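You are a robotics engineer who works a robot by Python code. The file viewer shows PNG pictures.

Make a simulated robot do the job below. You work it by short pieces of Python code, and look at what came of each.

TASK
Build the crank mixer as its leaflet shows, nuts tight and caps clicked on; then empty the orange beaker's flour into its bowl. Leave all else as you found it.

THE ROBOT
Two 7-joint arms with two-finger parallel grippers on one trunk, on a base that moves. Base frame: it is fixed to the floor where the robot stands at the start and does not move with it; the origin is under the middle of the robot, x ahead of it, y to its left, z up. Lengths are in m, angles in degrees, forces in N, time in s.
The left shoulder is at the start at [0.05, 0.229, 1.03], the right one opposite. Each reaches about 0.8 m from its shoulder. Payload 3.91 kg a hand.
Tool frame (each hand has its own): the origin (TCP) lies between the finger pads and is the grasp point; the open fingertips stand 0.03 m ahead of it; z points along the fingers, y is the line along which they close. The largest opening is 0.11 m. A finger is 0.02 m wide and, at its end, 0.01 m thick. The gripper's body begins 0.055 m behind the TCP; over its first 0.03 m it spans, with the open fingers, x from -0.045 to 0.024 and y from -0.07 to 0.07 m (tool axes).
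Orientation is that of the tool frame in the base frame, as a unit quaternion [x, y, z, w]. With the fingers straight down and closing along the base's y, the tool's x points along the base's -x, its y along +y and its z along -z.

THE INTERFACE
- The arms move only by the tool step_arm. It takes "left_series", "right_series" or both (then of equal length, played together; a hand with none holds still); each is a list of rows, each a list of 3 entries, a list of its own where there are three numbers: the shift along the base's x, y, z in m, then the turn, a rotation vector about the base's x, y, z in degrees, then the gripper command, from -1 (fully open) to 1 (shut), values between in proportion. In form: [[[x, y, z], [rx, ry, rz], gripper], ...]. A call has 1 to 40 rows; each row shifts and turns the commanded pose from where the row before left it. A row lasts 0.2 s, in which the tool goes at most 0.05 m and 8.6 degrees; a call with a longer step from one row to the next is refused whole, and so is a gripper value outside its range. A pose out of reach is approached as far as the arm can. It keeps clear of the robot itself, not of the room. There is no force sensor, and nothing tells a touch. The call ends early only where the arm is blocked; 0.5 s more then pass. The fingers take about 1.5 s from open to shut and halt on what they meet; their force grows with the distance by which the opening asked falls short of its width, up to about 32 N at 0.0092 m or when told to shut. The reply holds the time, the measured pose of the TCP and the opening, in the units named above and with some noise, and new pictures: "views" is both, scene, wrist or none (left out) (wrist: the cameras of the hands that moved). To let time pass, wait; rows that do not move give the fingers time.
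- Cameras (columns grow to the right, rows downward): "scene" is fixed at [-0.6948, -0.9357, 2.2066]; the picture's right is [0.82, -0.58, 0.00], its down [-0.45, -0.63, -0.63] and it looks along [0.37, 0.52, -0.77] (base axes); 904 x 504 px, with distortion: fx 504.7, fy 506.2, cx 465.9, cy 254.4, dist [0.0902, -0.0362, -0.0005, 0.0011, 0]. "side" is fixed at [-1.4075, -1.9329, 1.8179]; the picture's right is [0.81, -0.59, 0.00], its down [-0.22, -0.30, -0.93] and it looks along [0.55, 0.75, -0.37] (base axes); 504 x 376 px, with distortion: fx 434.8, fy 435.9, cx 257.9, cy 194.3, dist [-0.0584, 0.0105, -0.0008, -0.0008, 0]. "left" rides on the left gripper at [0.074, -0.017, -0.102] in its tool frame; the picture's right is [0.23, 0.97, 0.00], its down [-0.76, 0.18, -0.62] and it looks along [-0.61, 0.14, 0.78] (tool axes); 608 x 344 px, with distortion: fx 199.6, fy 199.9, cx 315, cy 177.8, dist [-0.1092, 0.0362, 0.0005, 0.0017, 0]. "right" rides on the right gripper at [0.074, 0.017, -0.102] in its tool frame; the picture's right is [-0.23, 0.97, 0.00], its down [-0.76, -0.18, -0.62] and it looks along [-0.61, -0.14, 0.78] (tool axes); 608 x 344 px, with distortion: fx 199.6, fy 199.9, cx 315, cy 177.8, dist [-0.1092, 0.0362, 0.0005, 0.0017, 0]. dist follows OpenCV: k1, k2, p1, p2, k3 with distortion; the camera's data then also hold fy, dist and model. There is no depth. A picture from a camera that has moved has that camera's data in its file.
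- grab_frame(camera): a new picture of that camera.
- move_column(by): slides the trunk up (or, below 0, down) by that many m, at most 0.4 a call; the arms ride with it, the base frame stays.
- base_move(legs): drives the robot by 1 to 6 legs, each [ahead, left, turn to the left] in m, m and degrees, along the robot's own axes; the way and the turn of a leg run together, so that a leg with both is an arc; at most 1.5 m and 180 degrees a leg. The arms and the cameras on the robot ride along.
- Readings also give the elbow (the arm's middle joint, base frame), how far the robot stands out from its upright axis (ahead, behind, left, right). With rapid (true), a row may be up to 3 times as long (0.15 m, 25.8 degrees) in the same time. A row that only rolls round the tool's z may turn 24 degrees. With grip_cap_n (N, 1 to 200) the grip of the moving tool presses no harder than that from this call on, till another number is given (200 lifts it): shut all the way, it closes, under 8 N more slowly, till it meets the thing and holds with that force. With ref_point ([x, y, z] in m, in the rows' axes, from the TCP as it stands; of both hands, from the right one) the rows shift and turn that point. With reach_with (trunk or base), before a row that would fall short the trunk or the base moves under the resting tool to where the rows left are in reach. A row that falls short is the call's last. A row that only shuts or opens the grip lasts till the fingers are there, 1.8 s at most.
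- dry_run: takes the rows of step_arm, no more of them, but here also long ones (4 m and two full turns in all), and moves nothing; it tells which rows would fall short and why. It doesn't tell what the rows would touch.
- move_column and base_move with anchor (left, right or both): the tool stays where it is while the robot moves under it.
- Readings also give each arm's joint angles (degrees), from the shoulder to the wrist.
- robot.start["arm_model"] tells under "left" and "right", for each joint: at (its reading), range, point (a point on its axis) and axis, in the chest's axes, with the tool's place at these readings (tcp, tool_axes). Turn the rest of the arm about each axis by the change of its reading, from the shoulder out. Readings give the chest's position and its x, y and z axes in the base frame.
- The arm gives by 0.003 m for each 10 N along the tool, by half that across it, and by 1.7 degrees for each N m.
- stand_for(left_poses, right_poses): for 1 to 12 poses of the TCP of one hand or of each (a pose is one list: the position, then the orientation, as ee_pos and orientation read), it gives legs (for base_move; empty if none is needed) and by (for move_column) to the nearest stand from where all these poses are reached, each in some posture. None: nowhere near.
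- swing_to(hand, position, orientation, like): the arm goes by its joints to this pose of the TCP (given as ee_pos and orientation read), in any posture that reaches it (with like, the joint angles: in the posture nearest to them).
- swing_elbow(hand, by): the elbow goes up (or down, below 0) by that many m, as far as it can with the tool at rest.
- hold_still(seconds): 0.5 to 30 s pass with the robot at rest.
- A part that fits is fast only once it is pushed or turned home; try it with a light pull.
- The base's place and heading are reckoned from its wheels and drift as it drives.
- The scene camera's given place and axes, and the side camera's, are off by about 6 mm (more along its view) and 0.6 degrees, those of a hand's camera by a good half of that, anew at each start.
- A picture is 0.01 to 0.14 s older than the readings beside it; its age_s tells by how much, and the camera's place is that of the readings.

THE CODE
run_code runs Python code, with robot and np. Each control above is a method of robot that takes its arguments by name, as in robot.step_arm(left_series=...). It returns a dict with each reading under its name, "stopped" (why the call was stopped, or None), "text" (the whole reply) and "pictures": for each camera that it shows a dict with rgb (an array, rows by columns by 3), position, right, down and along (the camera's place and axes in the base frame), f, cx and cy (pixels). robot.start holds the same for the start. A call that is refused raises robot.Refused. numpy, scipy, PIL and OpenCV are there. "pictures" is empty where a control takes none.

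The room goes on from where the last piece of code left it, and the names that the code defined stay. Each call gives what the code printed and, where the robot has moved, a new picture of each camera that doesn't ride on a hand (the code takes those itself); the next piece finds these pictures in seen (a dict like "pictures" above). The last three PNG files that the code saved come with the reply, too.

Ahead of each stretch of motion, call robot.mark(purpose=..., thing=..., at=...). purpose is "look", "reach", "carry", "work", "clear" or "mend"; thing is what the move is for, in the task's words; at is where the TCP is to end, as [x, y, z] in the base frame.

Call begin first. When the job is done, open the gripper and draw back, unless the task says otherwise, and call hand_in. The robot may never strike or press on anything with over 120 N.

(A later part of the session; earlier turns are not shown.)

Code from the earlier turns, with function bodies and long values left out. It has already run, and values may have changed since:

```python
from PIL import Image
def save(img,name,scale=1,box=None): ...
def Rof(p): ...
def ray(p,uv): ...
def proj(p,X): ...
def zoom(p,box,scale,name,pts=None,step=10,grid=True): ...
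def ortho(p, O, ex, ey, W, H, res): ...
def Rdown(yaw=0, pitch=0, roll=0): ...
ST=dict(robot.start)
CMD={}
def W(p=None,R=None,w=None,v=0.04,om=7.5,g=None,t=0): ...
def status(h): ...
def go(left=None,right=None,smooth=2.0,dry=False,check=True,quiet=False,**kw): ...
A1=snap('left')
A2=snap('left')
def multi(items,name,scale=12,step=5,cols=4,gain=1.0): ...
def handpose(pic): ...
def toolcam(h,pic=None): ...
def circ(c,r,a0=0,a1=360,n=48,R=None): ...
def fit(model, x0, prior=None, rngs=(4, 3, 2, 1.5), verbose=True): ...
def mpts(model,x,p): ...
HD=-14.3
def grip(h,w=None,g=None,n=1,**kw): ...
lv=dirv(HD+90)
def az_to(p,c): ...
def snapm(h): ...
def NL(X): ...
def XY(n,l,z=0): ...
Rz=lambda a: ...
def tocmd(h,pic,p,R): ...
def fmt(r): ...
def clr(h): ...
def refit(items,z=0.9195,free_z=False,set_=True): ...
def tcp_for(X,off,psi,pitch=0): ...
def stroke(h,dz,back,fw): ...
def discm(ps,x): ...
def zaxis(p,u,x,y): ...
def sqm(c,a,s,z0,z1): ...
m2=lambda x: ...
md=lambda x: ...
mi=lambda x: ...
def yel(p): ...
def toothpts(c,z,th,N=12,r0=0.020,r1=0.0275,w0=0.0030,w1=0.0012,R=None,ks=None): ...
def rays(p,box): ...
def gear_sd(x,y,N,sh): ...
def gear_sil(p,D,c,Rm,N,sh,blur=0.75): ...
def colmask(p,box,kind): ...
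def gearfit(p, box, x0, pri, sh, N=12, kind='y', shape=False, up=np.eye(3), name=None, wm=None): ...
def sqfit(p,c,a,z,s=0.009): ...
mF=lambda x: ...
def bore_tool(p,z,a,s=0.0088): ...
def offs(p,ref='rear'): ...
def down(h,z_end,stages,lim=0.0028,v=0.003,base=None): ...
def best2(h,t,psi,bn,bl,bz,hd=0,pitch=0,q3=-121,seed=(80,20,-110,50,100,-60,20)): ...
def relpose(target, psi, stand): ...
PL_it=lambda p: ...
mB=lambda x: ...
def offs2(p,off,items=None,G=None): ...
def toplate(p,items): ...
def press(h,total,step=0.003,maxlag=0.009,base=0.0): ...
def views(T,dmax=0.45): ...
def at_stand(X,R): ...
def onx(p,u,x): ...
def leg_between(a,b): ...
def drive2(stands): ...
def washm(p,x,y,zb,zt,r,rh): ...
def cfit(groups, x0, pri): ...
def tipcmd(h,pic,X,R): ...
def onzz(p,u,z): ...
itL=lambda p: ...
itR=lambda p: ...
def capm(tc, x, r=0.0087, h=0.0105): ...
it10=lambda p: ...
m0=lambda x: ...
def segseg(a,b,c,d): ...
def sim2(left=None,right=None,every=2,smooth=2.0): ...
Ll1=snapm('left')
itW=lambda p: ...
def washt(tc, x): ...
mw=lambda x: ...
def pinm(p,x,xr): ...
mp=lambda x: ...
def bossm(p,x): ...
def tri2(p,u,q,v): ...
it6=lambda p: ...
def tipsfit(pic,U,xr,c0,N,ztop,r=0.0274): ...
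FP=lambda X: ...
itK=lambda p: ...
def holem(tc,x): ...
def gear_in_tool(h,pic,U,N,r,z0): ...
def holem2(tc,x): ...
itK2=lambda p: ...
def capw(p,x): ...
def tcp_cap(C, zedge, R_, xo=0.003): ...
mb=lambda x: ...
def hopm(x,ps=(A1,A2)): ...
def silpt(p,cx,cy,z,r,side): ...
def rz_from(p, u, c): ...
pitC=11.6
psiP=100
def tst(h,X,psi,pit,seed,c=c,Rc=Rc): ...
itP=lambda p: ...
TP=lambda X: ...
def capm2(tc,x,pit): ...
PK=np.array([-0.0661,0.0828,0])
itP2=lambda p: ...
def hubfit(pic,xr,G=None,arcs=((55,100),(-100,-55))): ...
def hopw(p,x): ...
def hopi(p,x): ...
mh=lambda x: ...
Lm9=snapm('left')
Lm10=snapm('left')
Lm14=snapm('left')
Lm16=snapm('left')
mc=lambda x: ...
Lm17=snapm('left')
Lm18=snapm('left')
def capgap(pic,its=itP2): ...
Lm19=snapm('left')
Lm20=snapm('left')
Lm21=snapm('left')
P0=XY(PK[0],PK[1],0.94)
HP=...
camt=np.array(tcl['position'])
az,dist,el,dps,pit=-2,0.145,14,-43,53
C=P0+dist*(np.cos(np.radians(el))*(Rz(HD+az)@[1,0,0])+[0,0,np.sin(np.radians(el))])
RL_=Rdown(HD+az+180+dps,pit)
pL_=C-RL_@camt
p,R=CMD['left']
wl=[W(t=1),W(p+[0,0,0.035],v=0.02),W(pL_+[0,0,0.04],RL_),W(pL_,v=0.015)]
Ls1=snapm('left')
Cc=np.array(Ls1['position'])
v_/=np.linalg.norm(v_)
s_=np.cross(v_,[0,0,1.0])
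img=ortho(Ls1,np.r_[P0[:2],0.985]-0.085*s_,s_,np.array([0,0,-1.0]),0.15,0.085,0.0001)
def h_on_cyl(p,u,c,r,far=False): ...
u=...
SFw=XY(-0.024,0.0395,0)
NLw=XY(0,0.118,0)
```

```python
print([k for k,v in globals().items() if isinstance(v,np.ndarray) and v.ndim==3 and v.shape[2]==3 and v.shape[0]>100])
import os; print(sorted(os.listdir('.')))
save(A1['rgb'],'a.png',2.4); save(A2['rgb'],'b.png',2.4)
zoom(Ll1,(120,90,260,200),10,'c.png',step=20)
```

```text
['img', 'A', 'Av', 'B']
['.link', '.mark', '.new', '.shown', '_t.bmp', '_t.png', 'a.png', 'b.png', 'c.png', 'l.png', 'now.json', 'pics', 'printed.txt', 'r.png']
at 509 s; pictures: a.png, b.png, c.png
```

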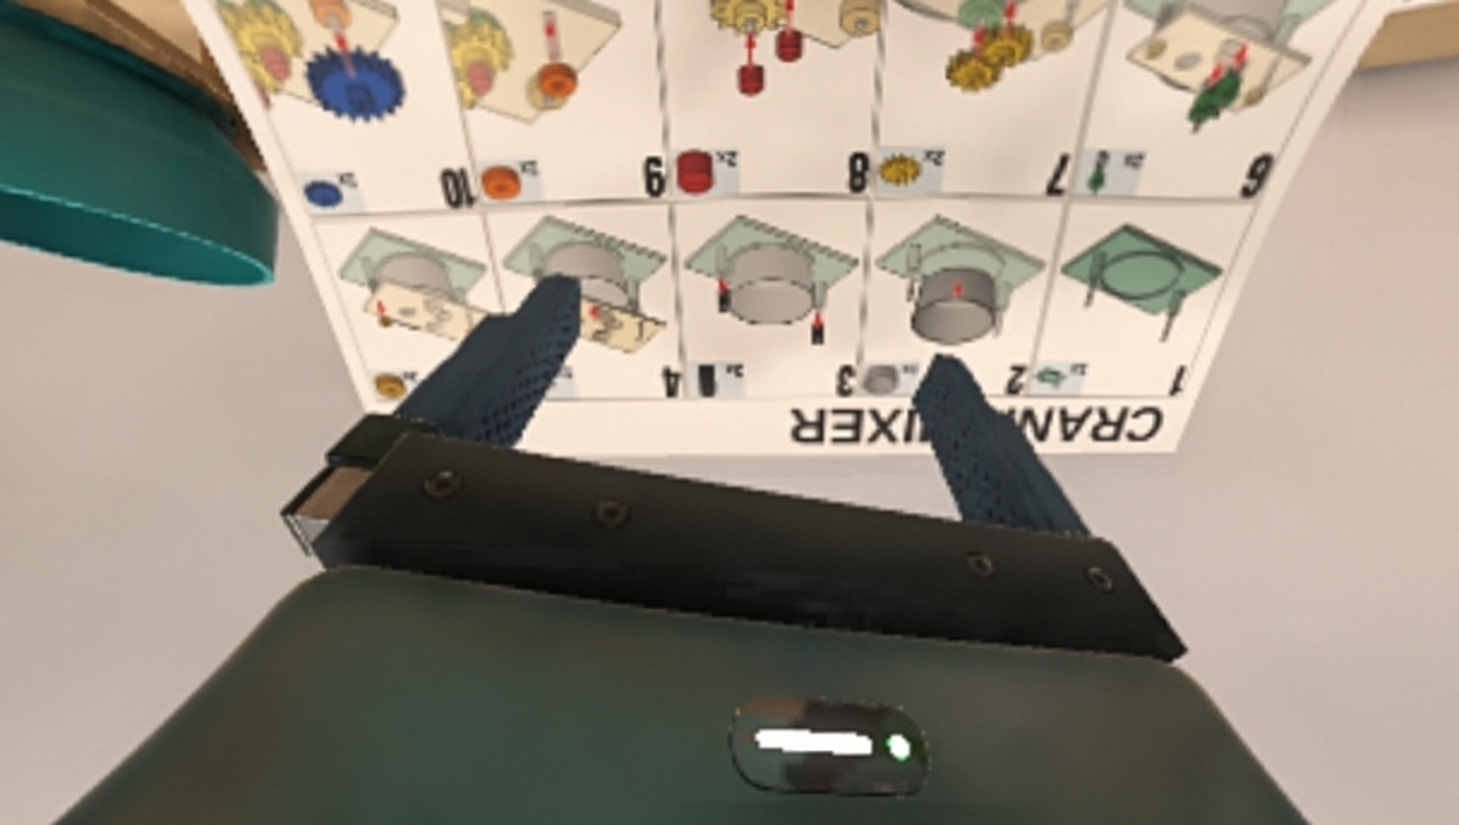

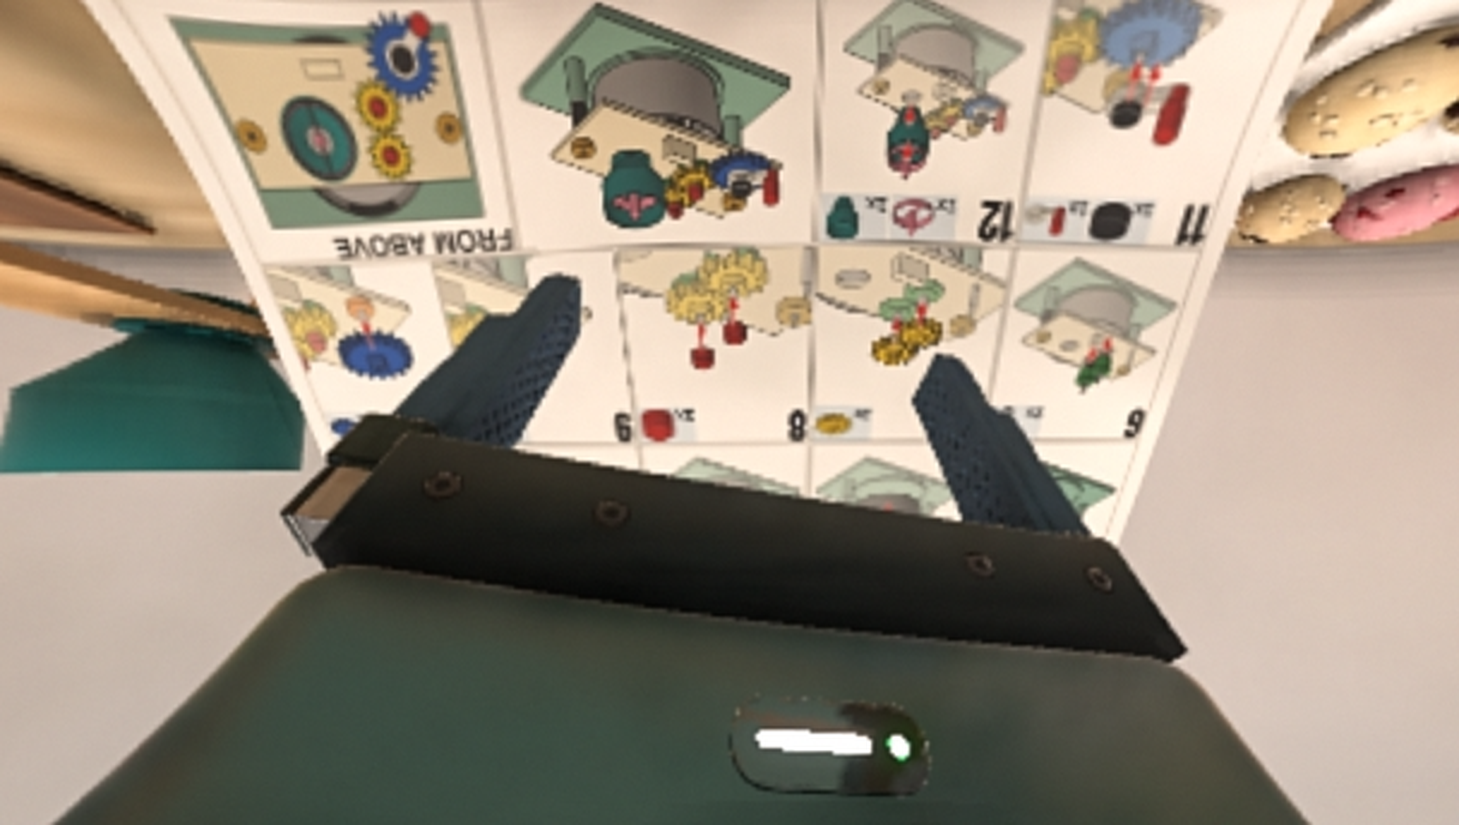

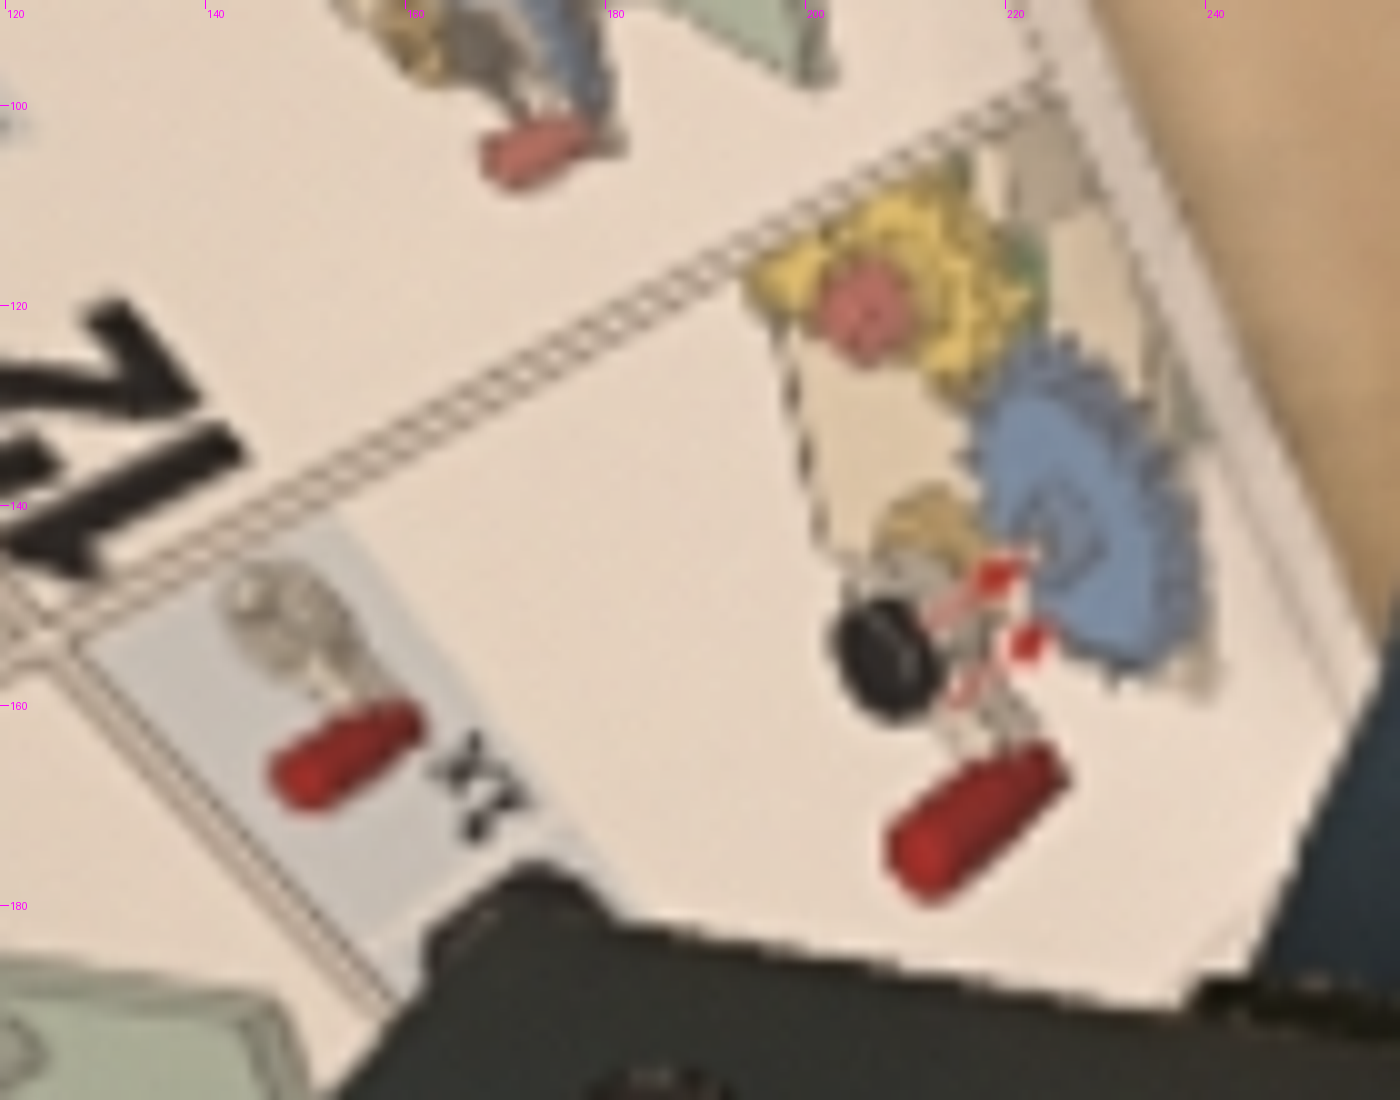

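```python
tc=toolcam('left',Ls1); mc=lambda x:capm2(tc,x,pitC)
xc=fit(mc,[0.0025,-0.0002,0.033,0,0.0126,0.0105],[.001,.001,.0007,0.5,.0002,.0005],(3,2,1.5,1.2)); GC3=xc[:3].copy(); GO=GC3
zoom(Ls1,(290,110,345,170),12,'a.png',mpts(mc,xc,tc),step=5)
RPn=Rdown(HD+psiP,pitC); pt=XY(PK[0],PK[1],0.966)-RPn@GC3
pc,Rc_=tocmd('left',Lm16,pt,RPn)
robot.mark(purpose='mend',thing='black cap',at=[float(v) for v in XY(-0.066,0.0826,0.984)])
p,R=CMD['left']
go(left=[W(p+[0,0,0.035],v=0.025),W(pc+[0,0,0.022],Rc_),W(pc,v=0.008)])
Ln1=snapm('left')
xr,mr=refit(itP2(Ln1),free_z=True,set_=False); d=offs2(Ln1,PK,itP2(Ln1)); d2,pts=hubfit(Ln1,xr)
hp,hR=handpose(Ln1); print('cap tilt',np.degrees(hR@Rdown(0,pitC).T@[0,0,1])[:2])
zoom(Ln1,(285,90,350,170),10,'b.png',pts,step=5)
```

```text
fit [ 0.0032 -0.0001  0.0329 -0.0887  0.0128  0.0109] sd mm [  0.34   0.16   0.64 490.89   0.14   0.36] n 32 med px 0.09
left at [ 0.5728 -0.3452  0.9972] meas-cmd mm [ 1.4  1.3 -0.5] rot [-0.4 -0.3  0.3] w 0.0248 q [  98.   16. -107.  136.  -88.   83.   38.] t 512.1
snap 266 left pose-cmd mm [ 2.2  0.4 -1.1] [-0.31 -0.28  0.33]
fit [  0.6185  -0.4377 -13.444    0.919 ] sd mm [  0.1    0.29 142.42   0.27] n 118 med px 0.12
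shift NL mm [ 0.2 -0. ] hd -0.15 z 0.919
fit [  0.6185  -0.4377 -13.444    0.919 ] sd mm [  0.1    0.29 142.42   0.27] n 118 med px 0.12
shift NL mm [ 0.2 -0. ] hd -0.15 z 0.919
part-target mm n,l 0.5 -0.6 z 0.9638
hub in plate [-0.0659  0.0828  0.    ] r 0.0181 part-hub mm 0.4 -0.6
cap tilt [ 0.0934 -0.0529]
at 512 s; pictures: scene, side, a.png, b.png
```

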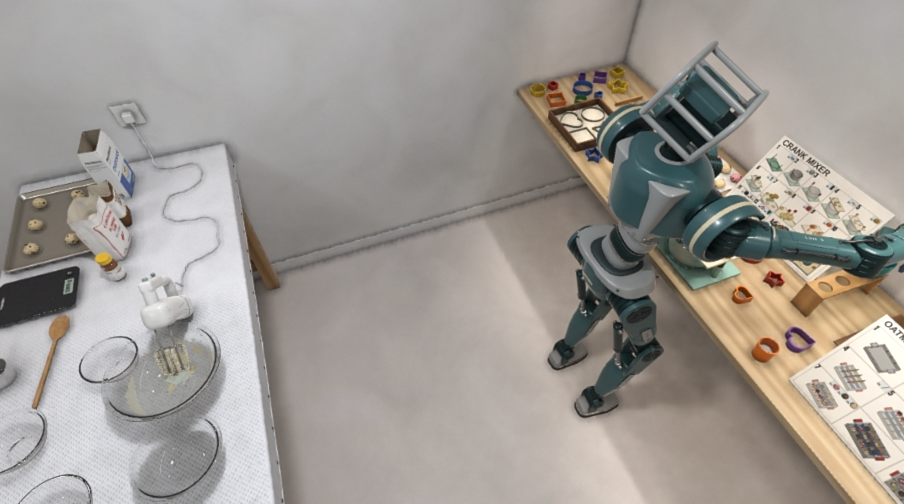

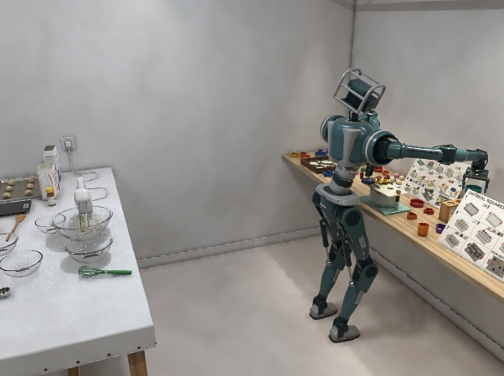

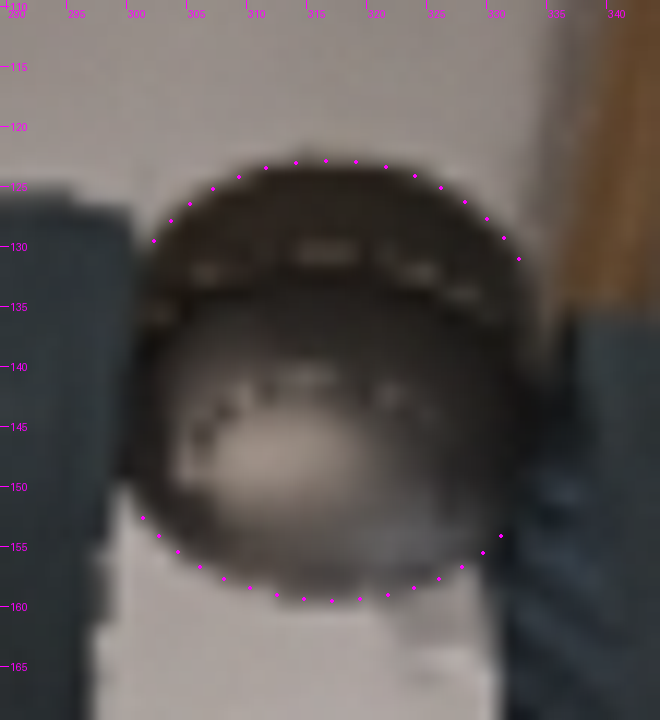

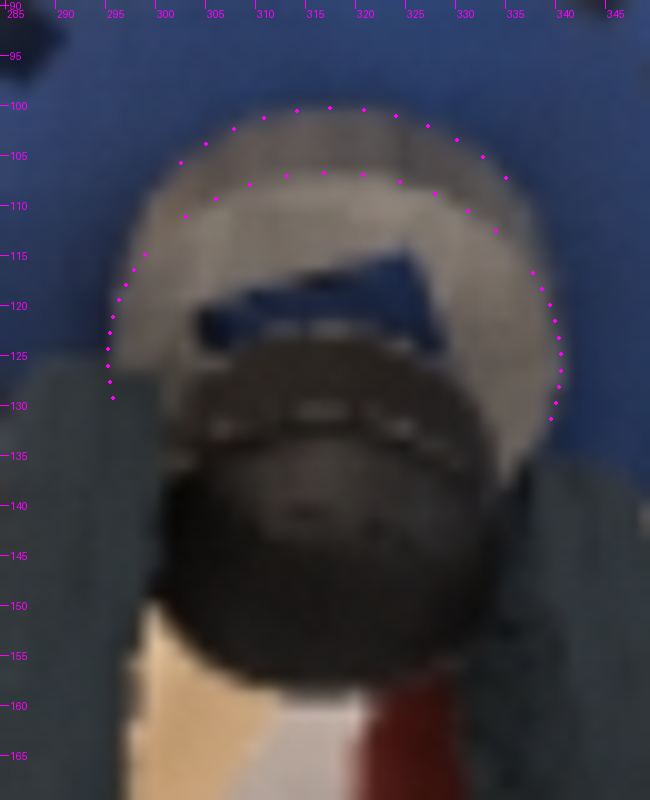

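```python
dd=np.r_[((d+d2)/2)[:2],0]; p,R=CMD['left']
robot.mark(purpose='work',thing='black cap',at=[float(v) for v in XY(-0.066,0.0826,0.984)])
go(left=[W(p-0.8*dd+[0,0,-0.0025],t=1.5),W(p-0.8*dd+[0,0,-0.008],t=2.5)],smooth=0.8)
logs=[]
import io,contextlib
def logstep(h='left',its=itP2):
    with contextlib.redirect_stdout(io.StringIO()):
        pic=snapm(h); hp,hR=handpose(pic); xr_,_=refit(its(pic),free_z=True,set_=False)
    g=Rz(-xr_[2])@(hp+hR@GO-np.r_[xr_[:2],xr_[3]])-PK; res=hp-CMD[h][0]
    print('>>> z %.4f res mm'%hp[2],(res*1000).round(1),'cap',(g*1000).round(1),'w',ST[h+'_grip_width']); return pic,res[2],g
for k in range(9):
    pic,lag,g=logstep(); logs.append(pic)
    if lag>0.0058 or k==8: break
    p,R=CMD['left']; go(left=[W(p+[0,0,-0.0016],t=1)],smooth=0.2,quiet=True,check=False)
multi([(l_,(285,100,350,170)) for l_ in logs],'a.png',scale=6,step=10,gain=1.4,cols=4)
```

```text
left at [ 0.5716 -0.3455  0.9893] meas-cmd mm [ 0.4  0.4 -0.4] rot [-0.3 -0.2  0.3] w 0.0248 q [  97.   16. -108.  136.  -90.   83.   38.] t 513.5
>>> z 0.9896 res mm [ 0.7  0.1 -0.1] cap [-0.4 -1.  38.5] w 0.0248
>>> z 0.9869 res mm [ 0.8 -1.2 -1.1] cap [-0.5 -0.8 35.2] w 0.0248
>>> z 0.9864 res mm [ 1.2 -0.2 -0.1] cap [-0.3 -0.4 34.2] w 0.0248
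>>> z 0.9844 res mm [ 1.5 -0.8 -0.5] cap [-0.  -1.  33.1] w 0.0248
>>> z 0.9854 res mm [ 0.8 -0.   2.1] cap [-0.  -0.5 33. ] w 0.0248
>>> z 0.9847 res mm [ 1.3 -0.4  3.1] cap [-0.1 -0.2 32.5] w 0.0248
>>> z 0.9838 res mm [ 0.7 -0.2  3.7] cap [-0.5 -0.1 31.6] w 0.0248
>>> z 0.9837 res mm [ 0.6 -0.2  5.3] cap [-0.5 -0.5 31.8] w 0.0248
>>> z 0.9837 res mm [ 0.6 -0.2  6.8] cap [-0.5 -0.7 31.8] w 0.0248
at 519 s; pictures: scene, side, a.png
```

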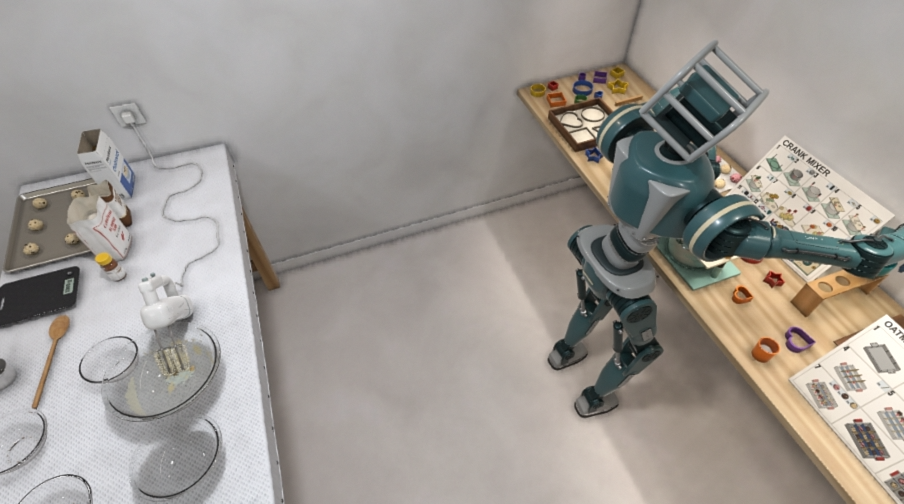

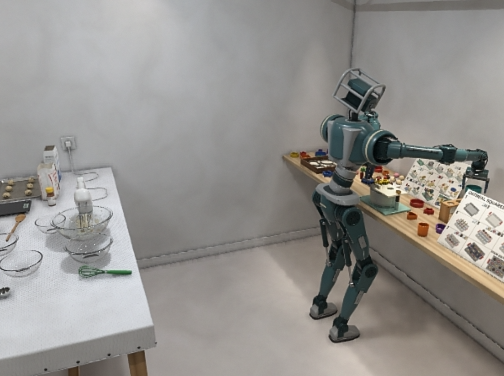

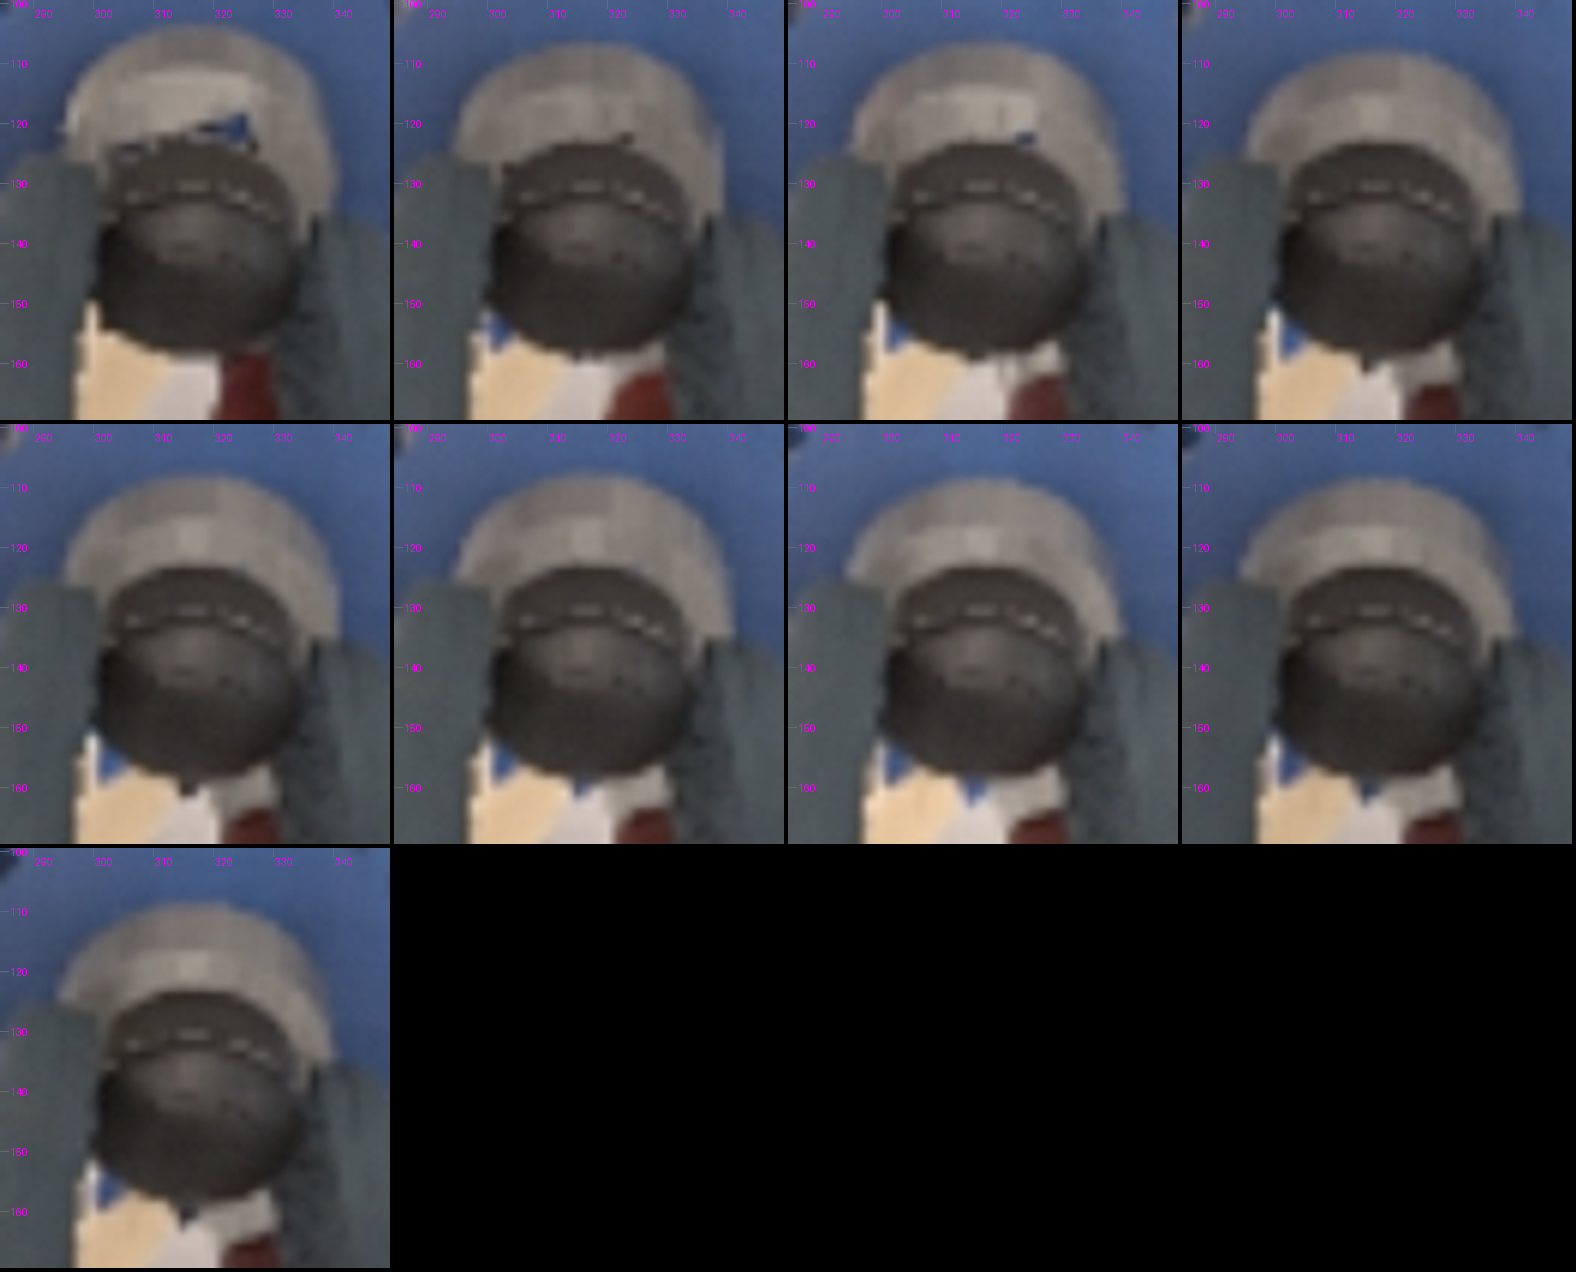

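```python
def gapfit(pic):
    with contextlib.redirect_stdout(io.StringIO()):
        hp,hR=handpose(pic); P=XY(PK[0],PK[1],0); zt=0.950
        def m(x):
            a=az_to(pic,[x[0],x[1],0])
            return [(pic,circ([x[0],x[1],zt],0.018,a-40,a+40,14)),(pic,circ([x[0],x[1],zt-0.0098],0.018,a-60,a+60,20)),(pic,circ([x[0],x[1],zt+x[2]],0.0126,a-50,a+50,16))]
        best=None
        x=np.array([P[0],P[1],0.0008])
        for dx in(0,):
            x=fit(m,x,[.003,.003,.003],(4,3,2,1.5,1.2))
    return x[2]*1000,mpts(m,x,pic)
items=[('Lm9 free',Lm9),('Lm10 pressed1',Lm10),('Lm14 after press2',Lm14),('Lm17 set down',Lm17),('Lm18 free',Lm18),('Lm19 free',Lm19),('Lm20 after fingertip',Lm20),('Lm21 weak grip',Lm21)]+[('now%d'%i,logs[i]) for i in(3,4,5,6,7,8)]
ims=[]
for nm,pic in items:
    g,pts=gapfit(pic); print(nm,round(g,2)); ims.append((pic,(290,85,345,140),pts))
multi(ims,'a.png',scale=5.5,step=10,gain=1.4,cols=5)
```

```text
Lm9 free 2.03
Lm10 pressed1 -0.07
Lm14 after press2 -0.29
Lm17 set down 0.21
Lm18 free 0.1
Lm19 free 0.12
Lm20 after fingertip -0.34
Lm21 weak grip -0.15
now3 0.85
now4 0.96
now5 0.98
now6 -0.21
now7 -0.21
now8 -0.24
at 519 s; pictures: a.png
```

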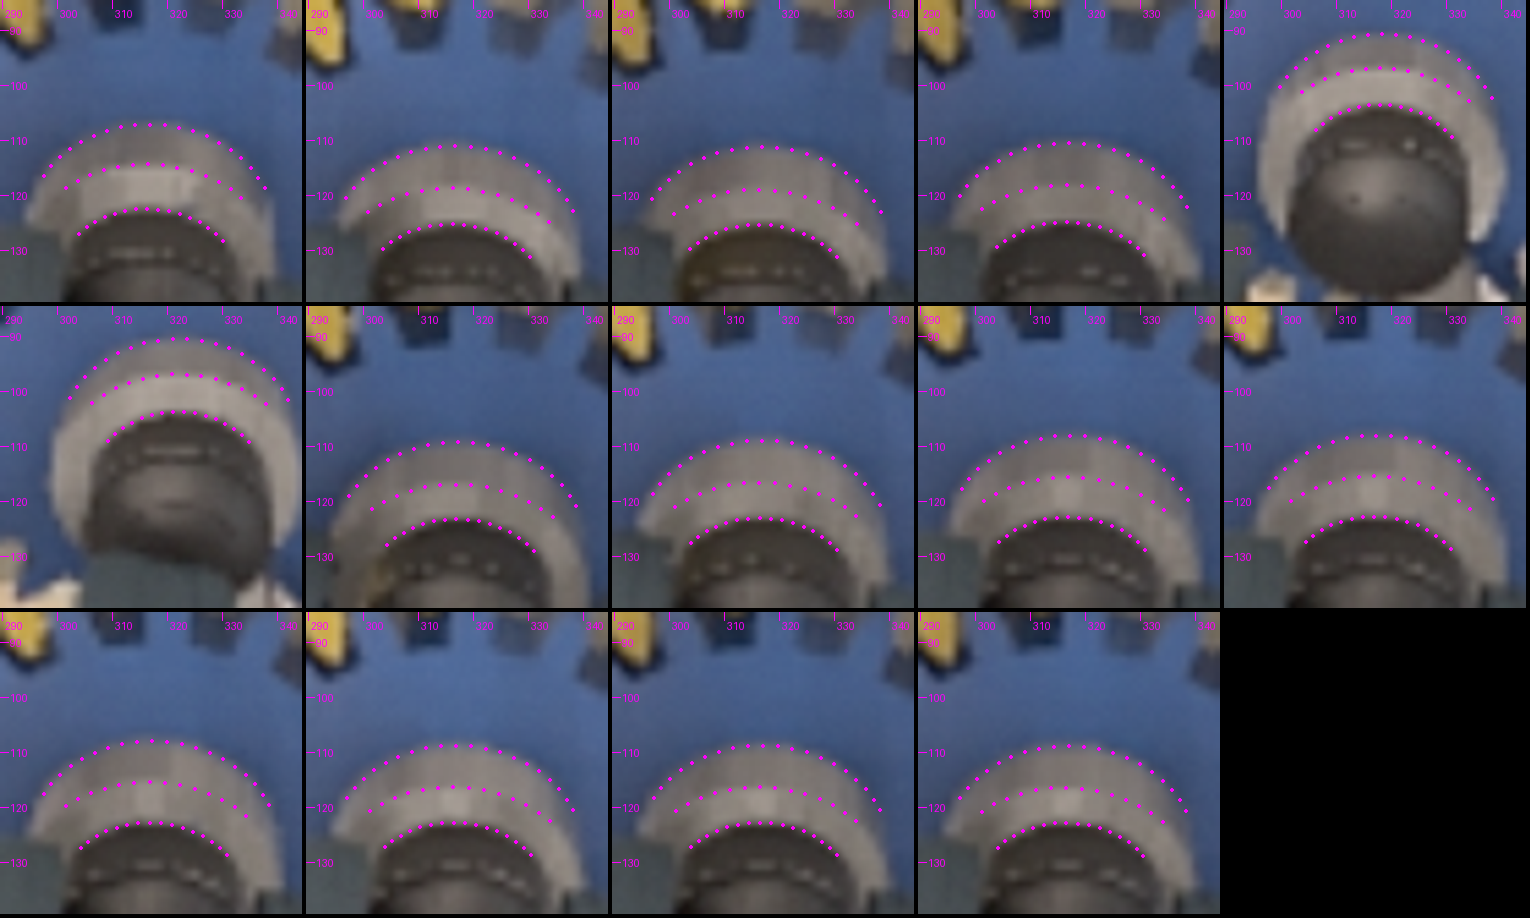

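```python
print(status('left')); print(status('right'))
```

```text
left at [ 0.5712 -0.3445  0.9835] meas-cmd mm [0.  1.4 6.6] rot [-0.  -0.5  0.4] w 0.0248 q [  96.   15. -110.  135.  -91.   82.   38.] t 518.5
None
right at [ 0.8897 -0.833   0.9845] meas-cmd mm [-1.  -0.4 -5.5] rot [-0.9 -0.2 -0.2] w 0.1039 q [ 87.  37. -99.  50. 100. -69. -23.] t 518.5
None
at 519 s; pictures: none, as the robot has not moved
```

```python
p,R=CMD['left']
print(p)
robot.mark(purpose='work',thing='black cap',at=[float(p[0]),float(p[1]),0.988])
go(left=[W(p=np.r_[p[:2],0.982],R=R,v=0.003)],smooth=0,check=False)
grip('left',g=1.0,n=4,grip_cap_n=2.5)
pa,ra,ga=logstep(); print('gap',gapfit(pa)[0])
go(left=[W(p=np.r_[p[:2],0.988],R=R,v=0.0012)],smooth=0,check=False)
pb,rb,gb=logstep()
gp=gapfit(pb); print('gap',gp[0])
u=proj(pb,XY(PK[0],PK[1],0.955)); u=np.array(u).ravel().astype(int)
box=(u[0]-45,u[1]-40,u[0]+45,u[1]+40)
multi([(pa,box),(pb,box)],'a.png',scale=8,step=10,cols=2,gain=1.4)
```

```text
[ 0.5712 -0.3459  0.9769]
left at [ 0.5713 -0.3444  0.9835] meas-cmd mm [0.1 1.5 1.5] rot [-0.2 -0.3  0.4] w 0.0248 q [  96.   15. -110.  135.  -91.   82.   38.] t 519.2
left at [ 0.5713 -0.3444  0.9835] meas-cmd mm [0.1 1.5 1.5] rot [-0.1 -0.4  0.4] w 0.0253 q [  96.   15. -110.  135.  -91.   82.   38.] t 520.0
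>>> z 0.9837 res mm [ 0.7 -0.2  1.7] cap [-0.5 -0.8 31.9] w 0.0253
gap -0.18577786278658884
left at [ 0.5718 -0.3461  0.985 ] meas-cmd mm [ 0.6 -0.2 -3. ] rot [-0.1 -0.4  0.4] w 0.026 q [  97.   15. -109.  136.  -90.   82.   38.] t 521.5
>>> z 0.9849 res mm [ 1.3 -0.3 -3.1] cap [-0.5 -0.6 33.2] w 0.026
gap -0.39373117956739573
at 522 s; pictures: scene, side, a.png
```

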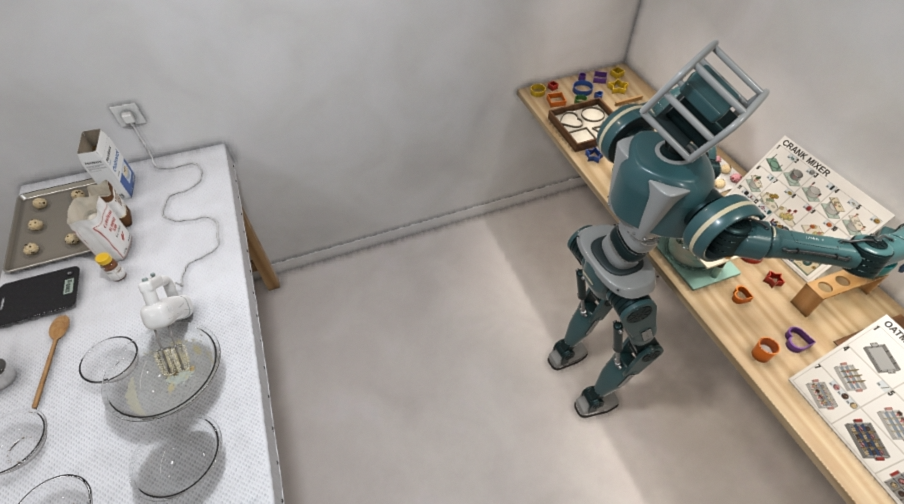

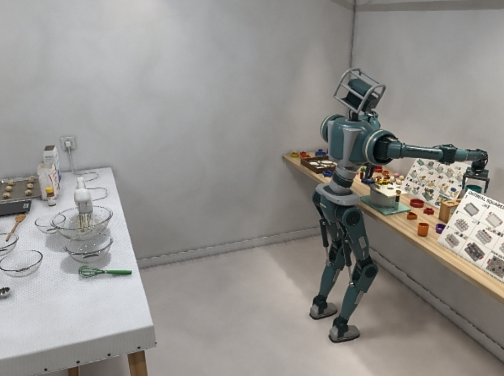

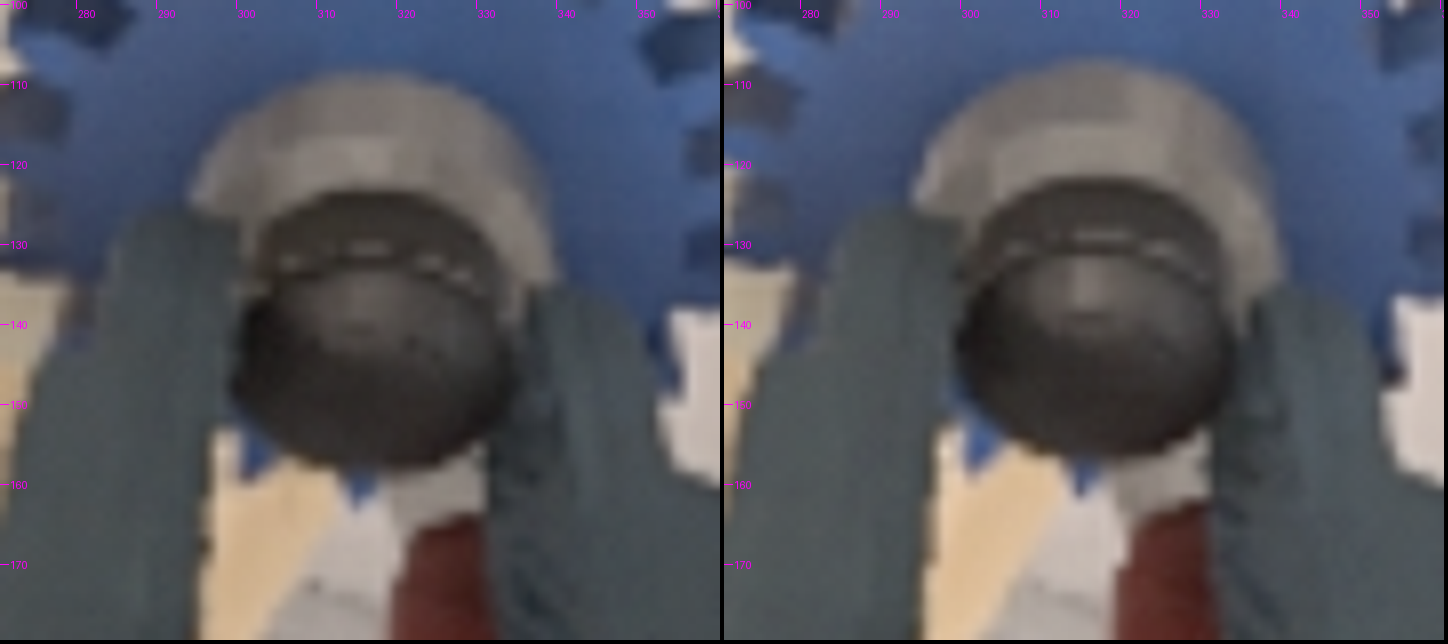

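```python
p,R=CMD['left']
go(left=[W(p=np.r_[p[:2],0.992],R=R,v=0.0012)],smooth=0,check=False)
pc,rc,gc=logstep()
gp=gapfit(pc); print('gap',gp[0])
multi([(pa,box),(pc,box)],'a.png',scale=8,step=10,cols=2,gain=1.4)
```

```text
left at [ 0.573  -0.3462  0.9913] meas-cmd mm [ 1.8 -0.3 -0.7] rot [-0.  -0.5  0.4] w 0.0257 q [  97.   15. -108.  136.  -89.   83.   38.] t 522.7
>>> z 0.9911 res mm [ 2.  -0.8 -0.9] cap [-0.1 -1.3 39.7] w 0.0257
gap 3.706982995347228
at 523 s; pictures: scene, side, a.png
```

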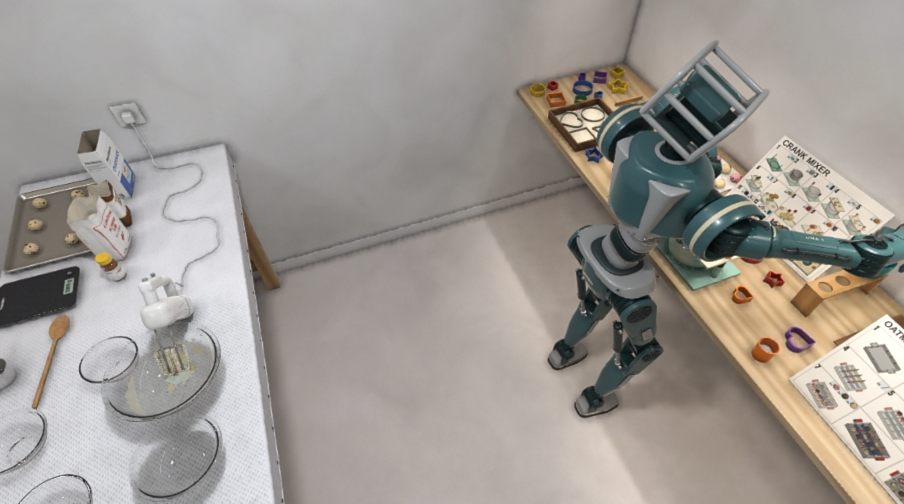

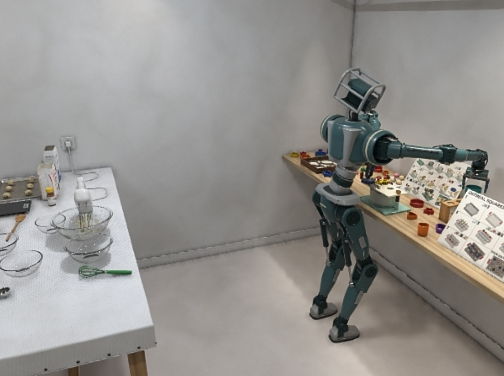

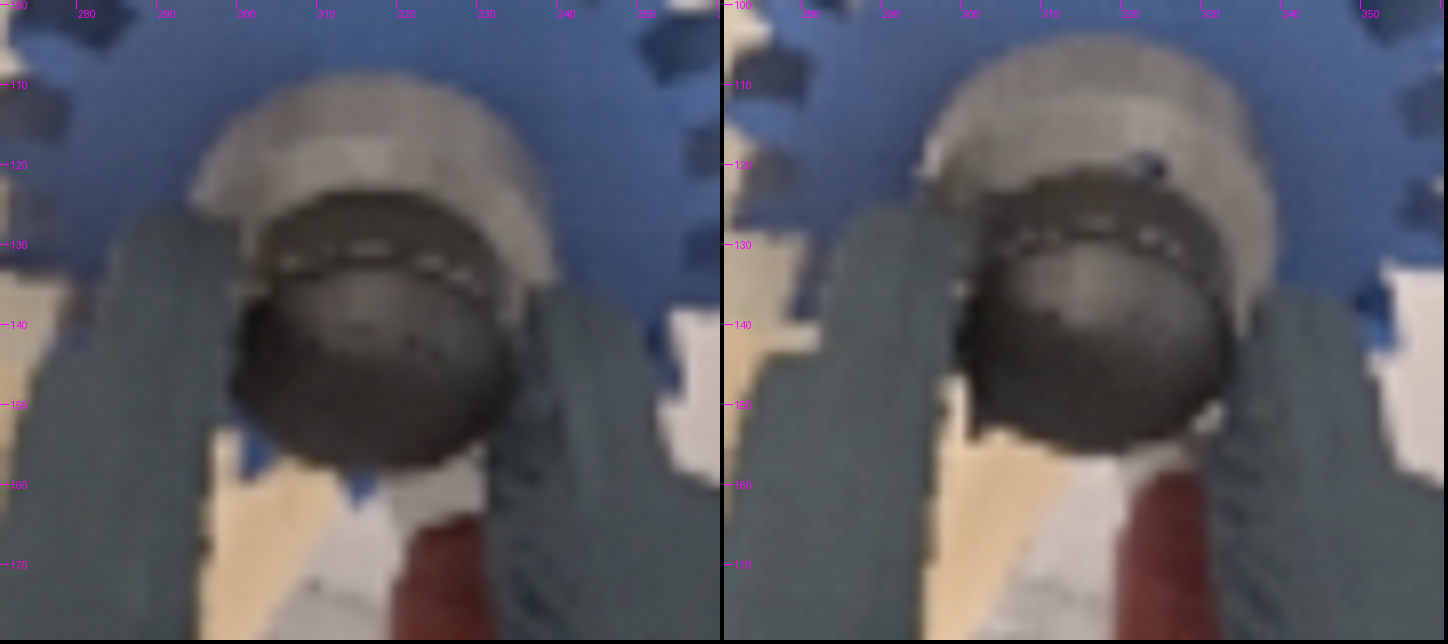

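```python
names=[k for k,v in list(globals().items()) if isinstance(v,dict) and 'rgb' in v]
print(len(names),names)
import os
fs=sorted([(os.path.getmtime(f),f) for f in os.listdir('.') if f.endswith('.png')])
print(os.getcwd(),[f for _,f in fs])
```

```text
274 ['S0', 'D0', 'L0', 'L1', 'R1', 'A1', 'A2', 'S1', 'D1', 'R2', 'B3', 'B4', 'R3', 'B5', 'R4', 'Y', 'B6', 'R5', 'B7', 'R6', 'B8', 'R7', 'C1', 'C2', 'C3', 'C4', 'R8', 'C5', 'R9', 'C6', 'R10', 'C7', 'C8', 'C9', 'C10', 'R11', 'SC', 'D2', 'S2', 'E1', 'E1r', 'E2', 'E3', 'E4', 'E4r', 'E5', 'E6', 'E6r', 'F1', 'F1r', 'F2', 'F3', 'F4', 'F5', 'G1r', 'G2r', 'Rb', 'G3', 'G3r', 'G4', 'G4r', 'G5', 'G5r', 'G6', 'G6r', 'G7', 'G7r', 'G8', 'G8r', 'G9', 'G9r', 'DC', 'H1', 'H1r', 'H2', 'H3', 'H4', 'Rn', 'H5', 'H6', 'H7', 'H8', 'H9', 'H9r', 'H10', 'H10r', 'H11', 'H12', 'H13', 'H14', 'H15', 'H16', 'H17', 'H', 'H18', 'H19', 'D_', 'La', 'Ra', 'Rc1', 'Lc1', 'Rc2', 'Lc2', 'pc', 'Rc3', 'Rc4', 'Ld1', 'Rd0', 'Rd1', 'Ld2', 'Rd2', 'Ld3', 'Rd3', 'tc', 'Ld4', 'Rd4', 'Rd5', 'Ld5', 'Rd6', 'Ld6', 'Rd7', 'Ld7', 'Rd8', 'Ld8', 'Re1', 'Le1', 'Re2', 'Re3', 'Re4', 'Le4', 'Re5', 'Le5', 'Re6', 'Le6', 'Rf1', 'Lf1', 'Rf2', 'Rf3', 'Rf4', 'Lf4', 'Rf5', 'Lf5', 'Rf6', 'Lf6', 'Rg1', 'Lg1', 'Rg2', 'Rg3', 'Lg3', 'Rg4', 'Lg4', 'Rg5', 'Rg6', 'Rg7', 'Lg7', 'Lh0', 'Rh1', 'Rh2', 'Rh3', 'Rh4', 'Li1', 'Ri1', 'Ri2', 'Ri3', 'Ri4', 'Li4', 'Rj1', 'Lj1', 'Rj2', 'Rj3', 'Lj3', 'Pj3', 'Pi1', 'Pg4', 'PLj', 'Rj4', 'Rj5', 'Rj6', 'Rj7', 'Rj8', 'Lj8', 'Lk0', 'Rk0', 'Lk1', 'Rk1', 'Rk2', 'Rk3', 'Rk4', 'Lk2', 'Rk5', 'pa', 'pb', 'Lk3', 'Rk6', 'Lk4', 'tcl', 'Lk5', 'Lk6', 'Lk7', 'Lk8', 'Lk9', 'Rk9', 'Lk10', 'Lk11', 'Lk12', 'Lk13', 'Lk14', 'Lk15', 'pic', 'Ll1', 'Rl1', 'tcr', 'Rl2', 'Ll2', 'Rl3', 'Ll3', 'Rl4', 'Rl5', 'Ll5', 'Ll6', 'Rl6', 'Ll7', 'Rl7', 'Ll8', 'Rl8', 'Ll9', 'Rl9', 'Ll10', 'Ll11',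 'Ll12', 'Ll13', 'Ll14', 'Ll15', 'Ll16', 'Rl10', 'Ll17', 'Rl11', 'Rl12', 'Rl13', 'Rl14', 'Rl15', 'Rl16', 'Rl17', 'Sc', 'Rm0', 'Lm1', 'Rm1', 'Lm2', 'Lm3', 'Lm4', 'Lm5', 'Rm5', 'Lm6', 'Rm6', 'Lm7', 'Rm7', 'Lm8', 'Rm8', 'Lm9', 'Lm10', 'Lm11', 'Lm12', 'Lm13', 'Lm14', 'Lm15', 'Lm16', 'Lm17', 'Lm18', 'Lm19', 'Lm20', 'Lm21', 'Lm22', 'Ls1', 'Ln1']
/workdir/runs/start0 ['r.png', 'l.png', '_t.png', 'c.png', 'b.png', 'a.png']
at 523 s; pictures: none, as the robot has not moved
```

```python
O=XY(0.40,0.19,1.07); B_=XY(0.265,0.19,0.803); ey=(B_-O)/np.linalg.norm(B_-O); ex=-lv
sc=[]
for k in names:
    p_=globals()[k]
    if p_['rgb'].shape[1]!=608: continue
    try:
        Pq=np.array([XY(0.29,0.0,0.85),XY(0.29,-0.2,0.85),XY(0.31,-0.1,0.89),XY(0.28,-0.1,0.83)])
        c_=(Pq-np.array(p_['position']))@Rof(p_)
        if (c_[:,2]<0.03).any(): continue
        u=np.array(proj(p_,Pq))
        if (u[:,0]<0).any() or (u[:,0]>608).any() or (u[:,1]<0).any() or (u[:,1]>344).any(): continue
        a=u[1]-u[0]; b=u[3]-u[2]; sc.append((abs(a[0]*b[1]-a[1]*b[0]),k))
    except Exception as e: pass
sc.sort(reverse=True); print([(round(a),k) for a,k in sc[:25]])
ims=[ortho(globals()[k],O,ex,ey,0.46,0.31,0.0007) for _,k in sc[:6]]
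M=np.vstack([np.hstack(ims[i:i+2]) for i in(0,2,4)]); Image.fromarray(M).save('a.png')
```

```text
[(16461, 'Rj2'), (15845, 'A2'), (11290, 'Rj1'), (10143, 'Rl6'), (8989, 'Rf1'), (8045, 'Rf3'), (6716, 'Re1'), (6145, 'Re3'), (4978, 'H12'), (4321, 'Rk0'), (4283, 'H8'), (4178, 'H7'), (4091, 'H6'), (4050, 'Lk14'), (4031, 'Lk15'), (4015, 'Rm8'), (4004, 'Lk13'), (3964, 'H5'), (3921, 'Lk12'), (3904, 'Lk10'), (3862, 'Lk11'), (3676, 'E5'), (3628, 'H9r'), (3624, 'H10r'), (3624, 'H1r')]
at 523 s; pictures: a.png
```

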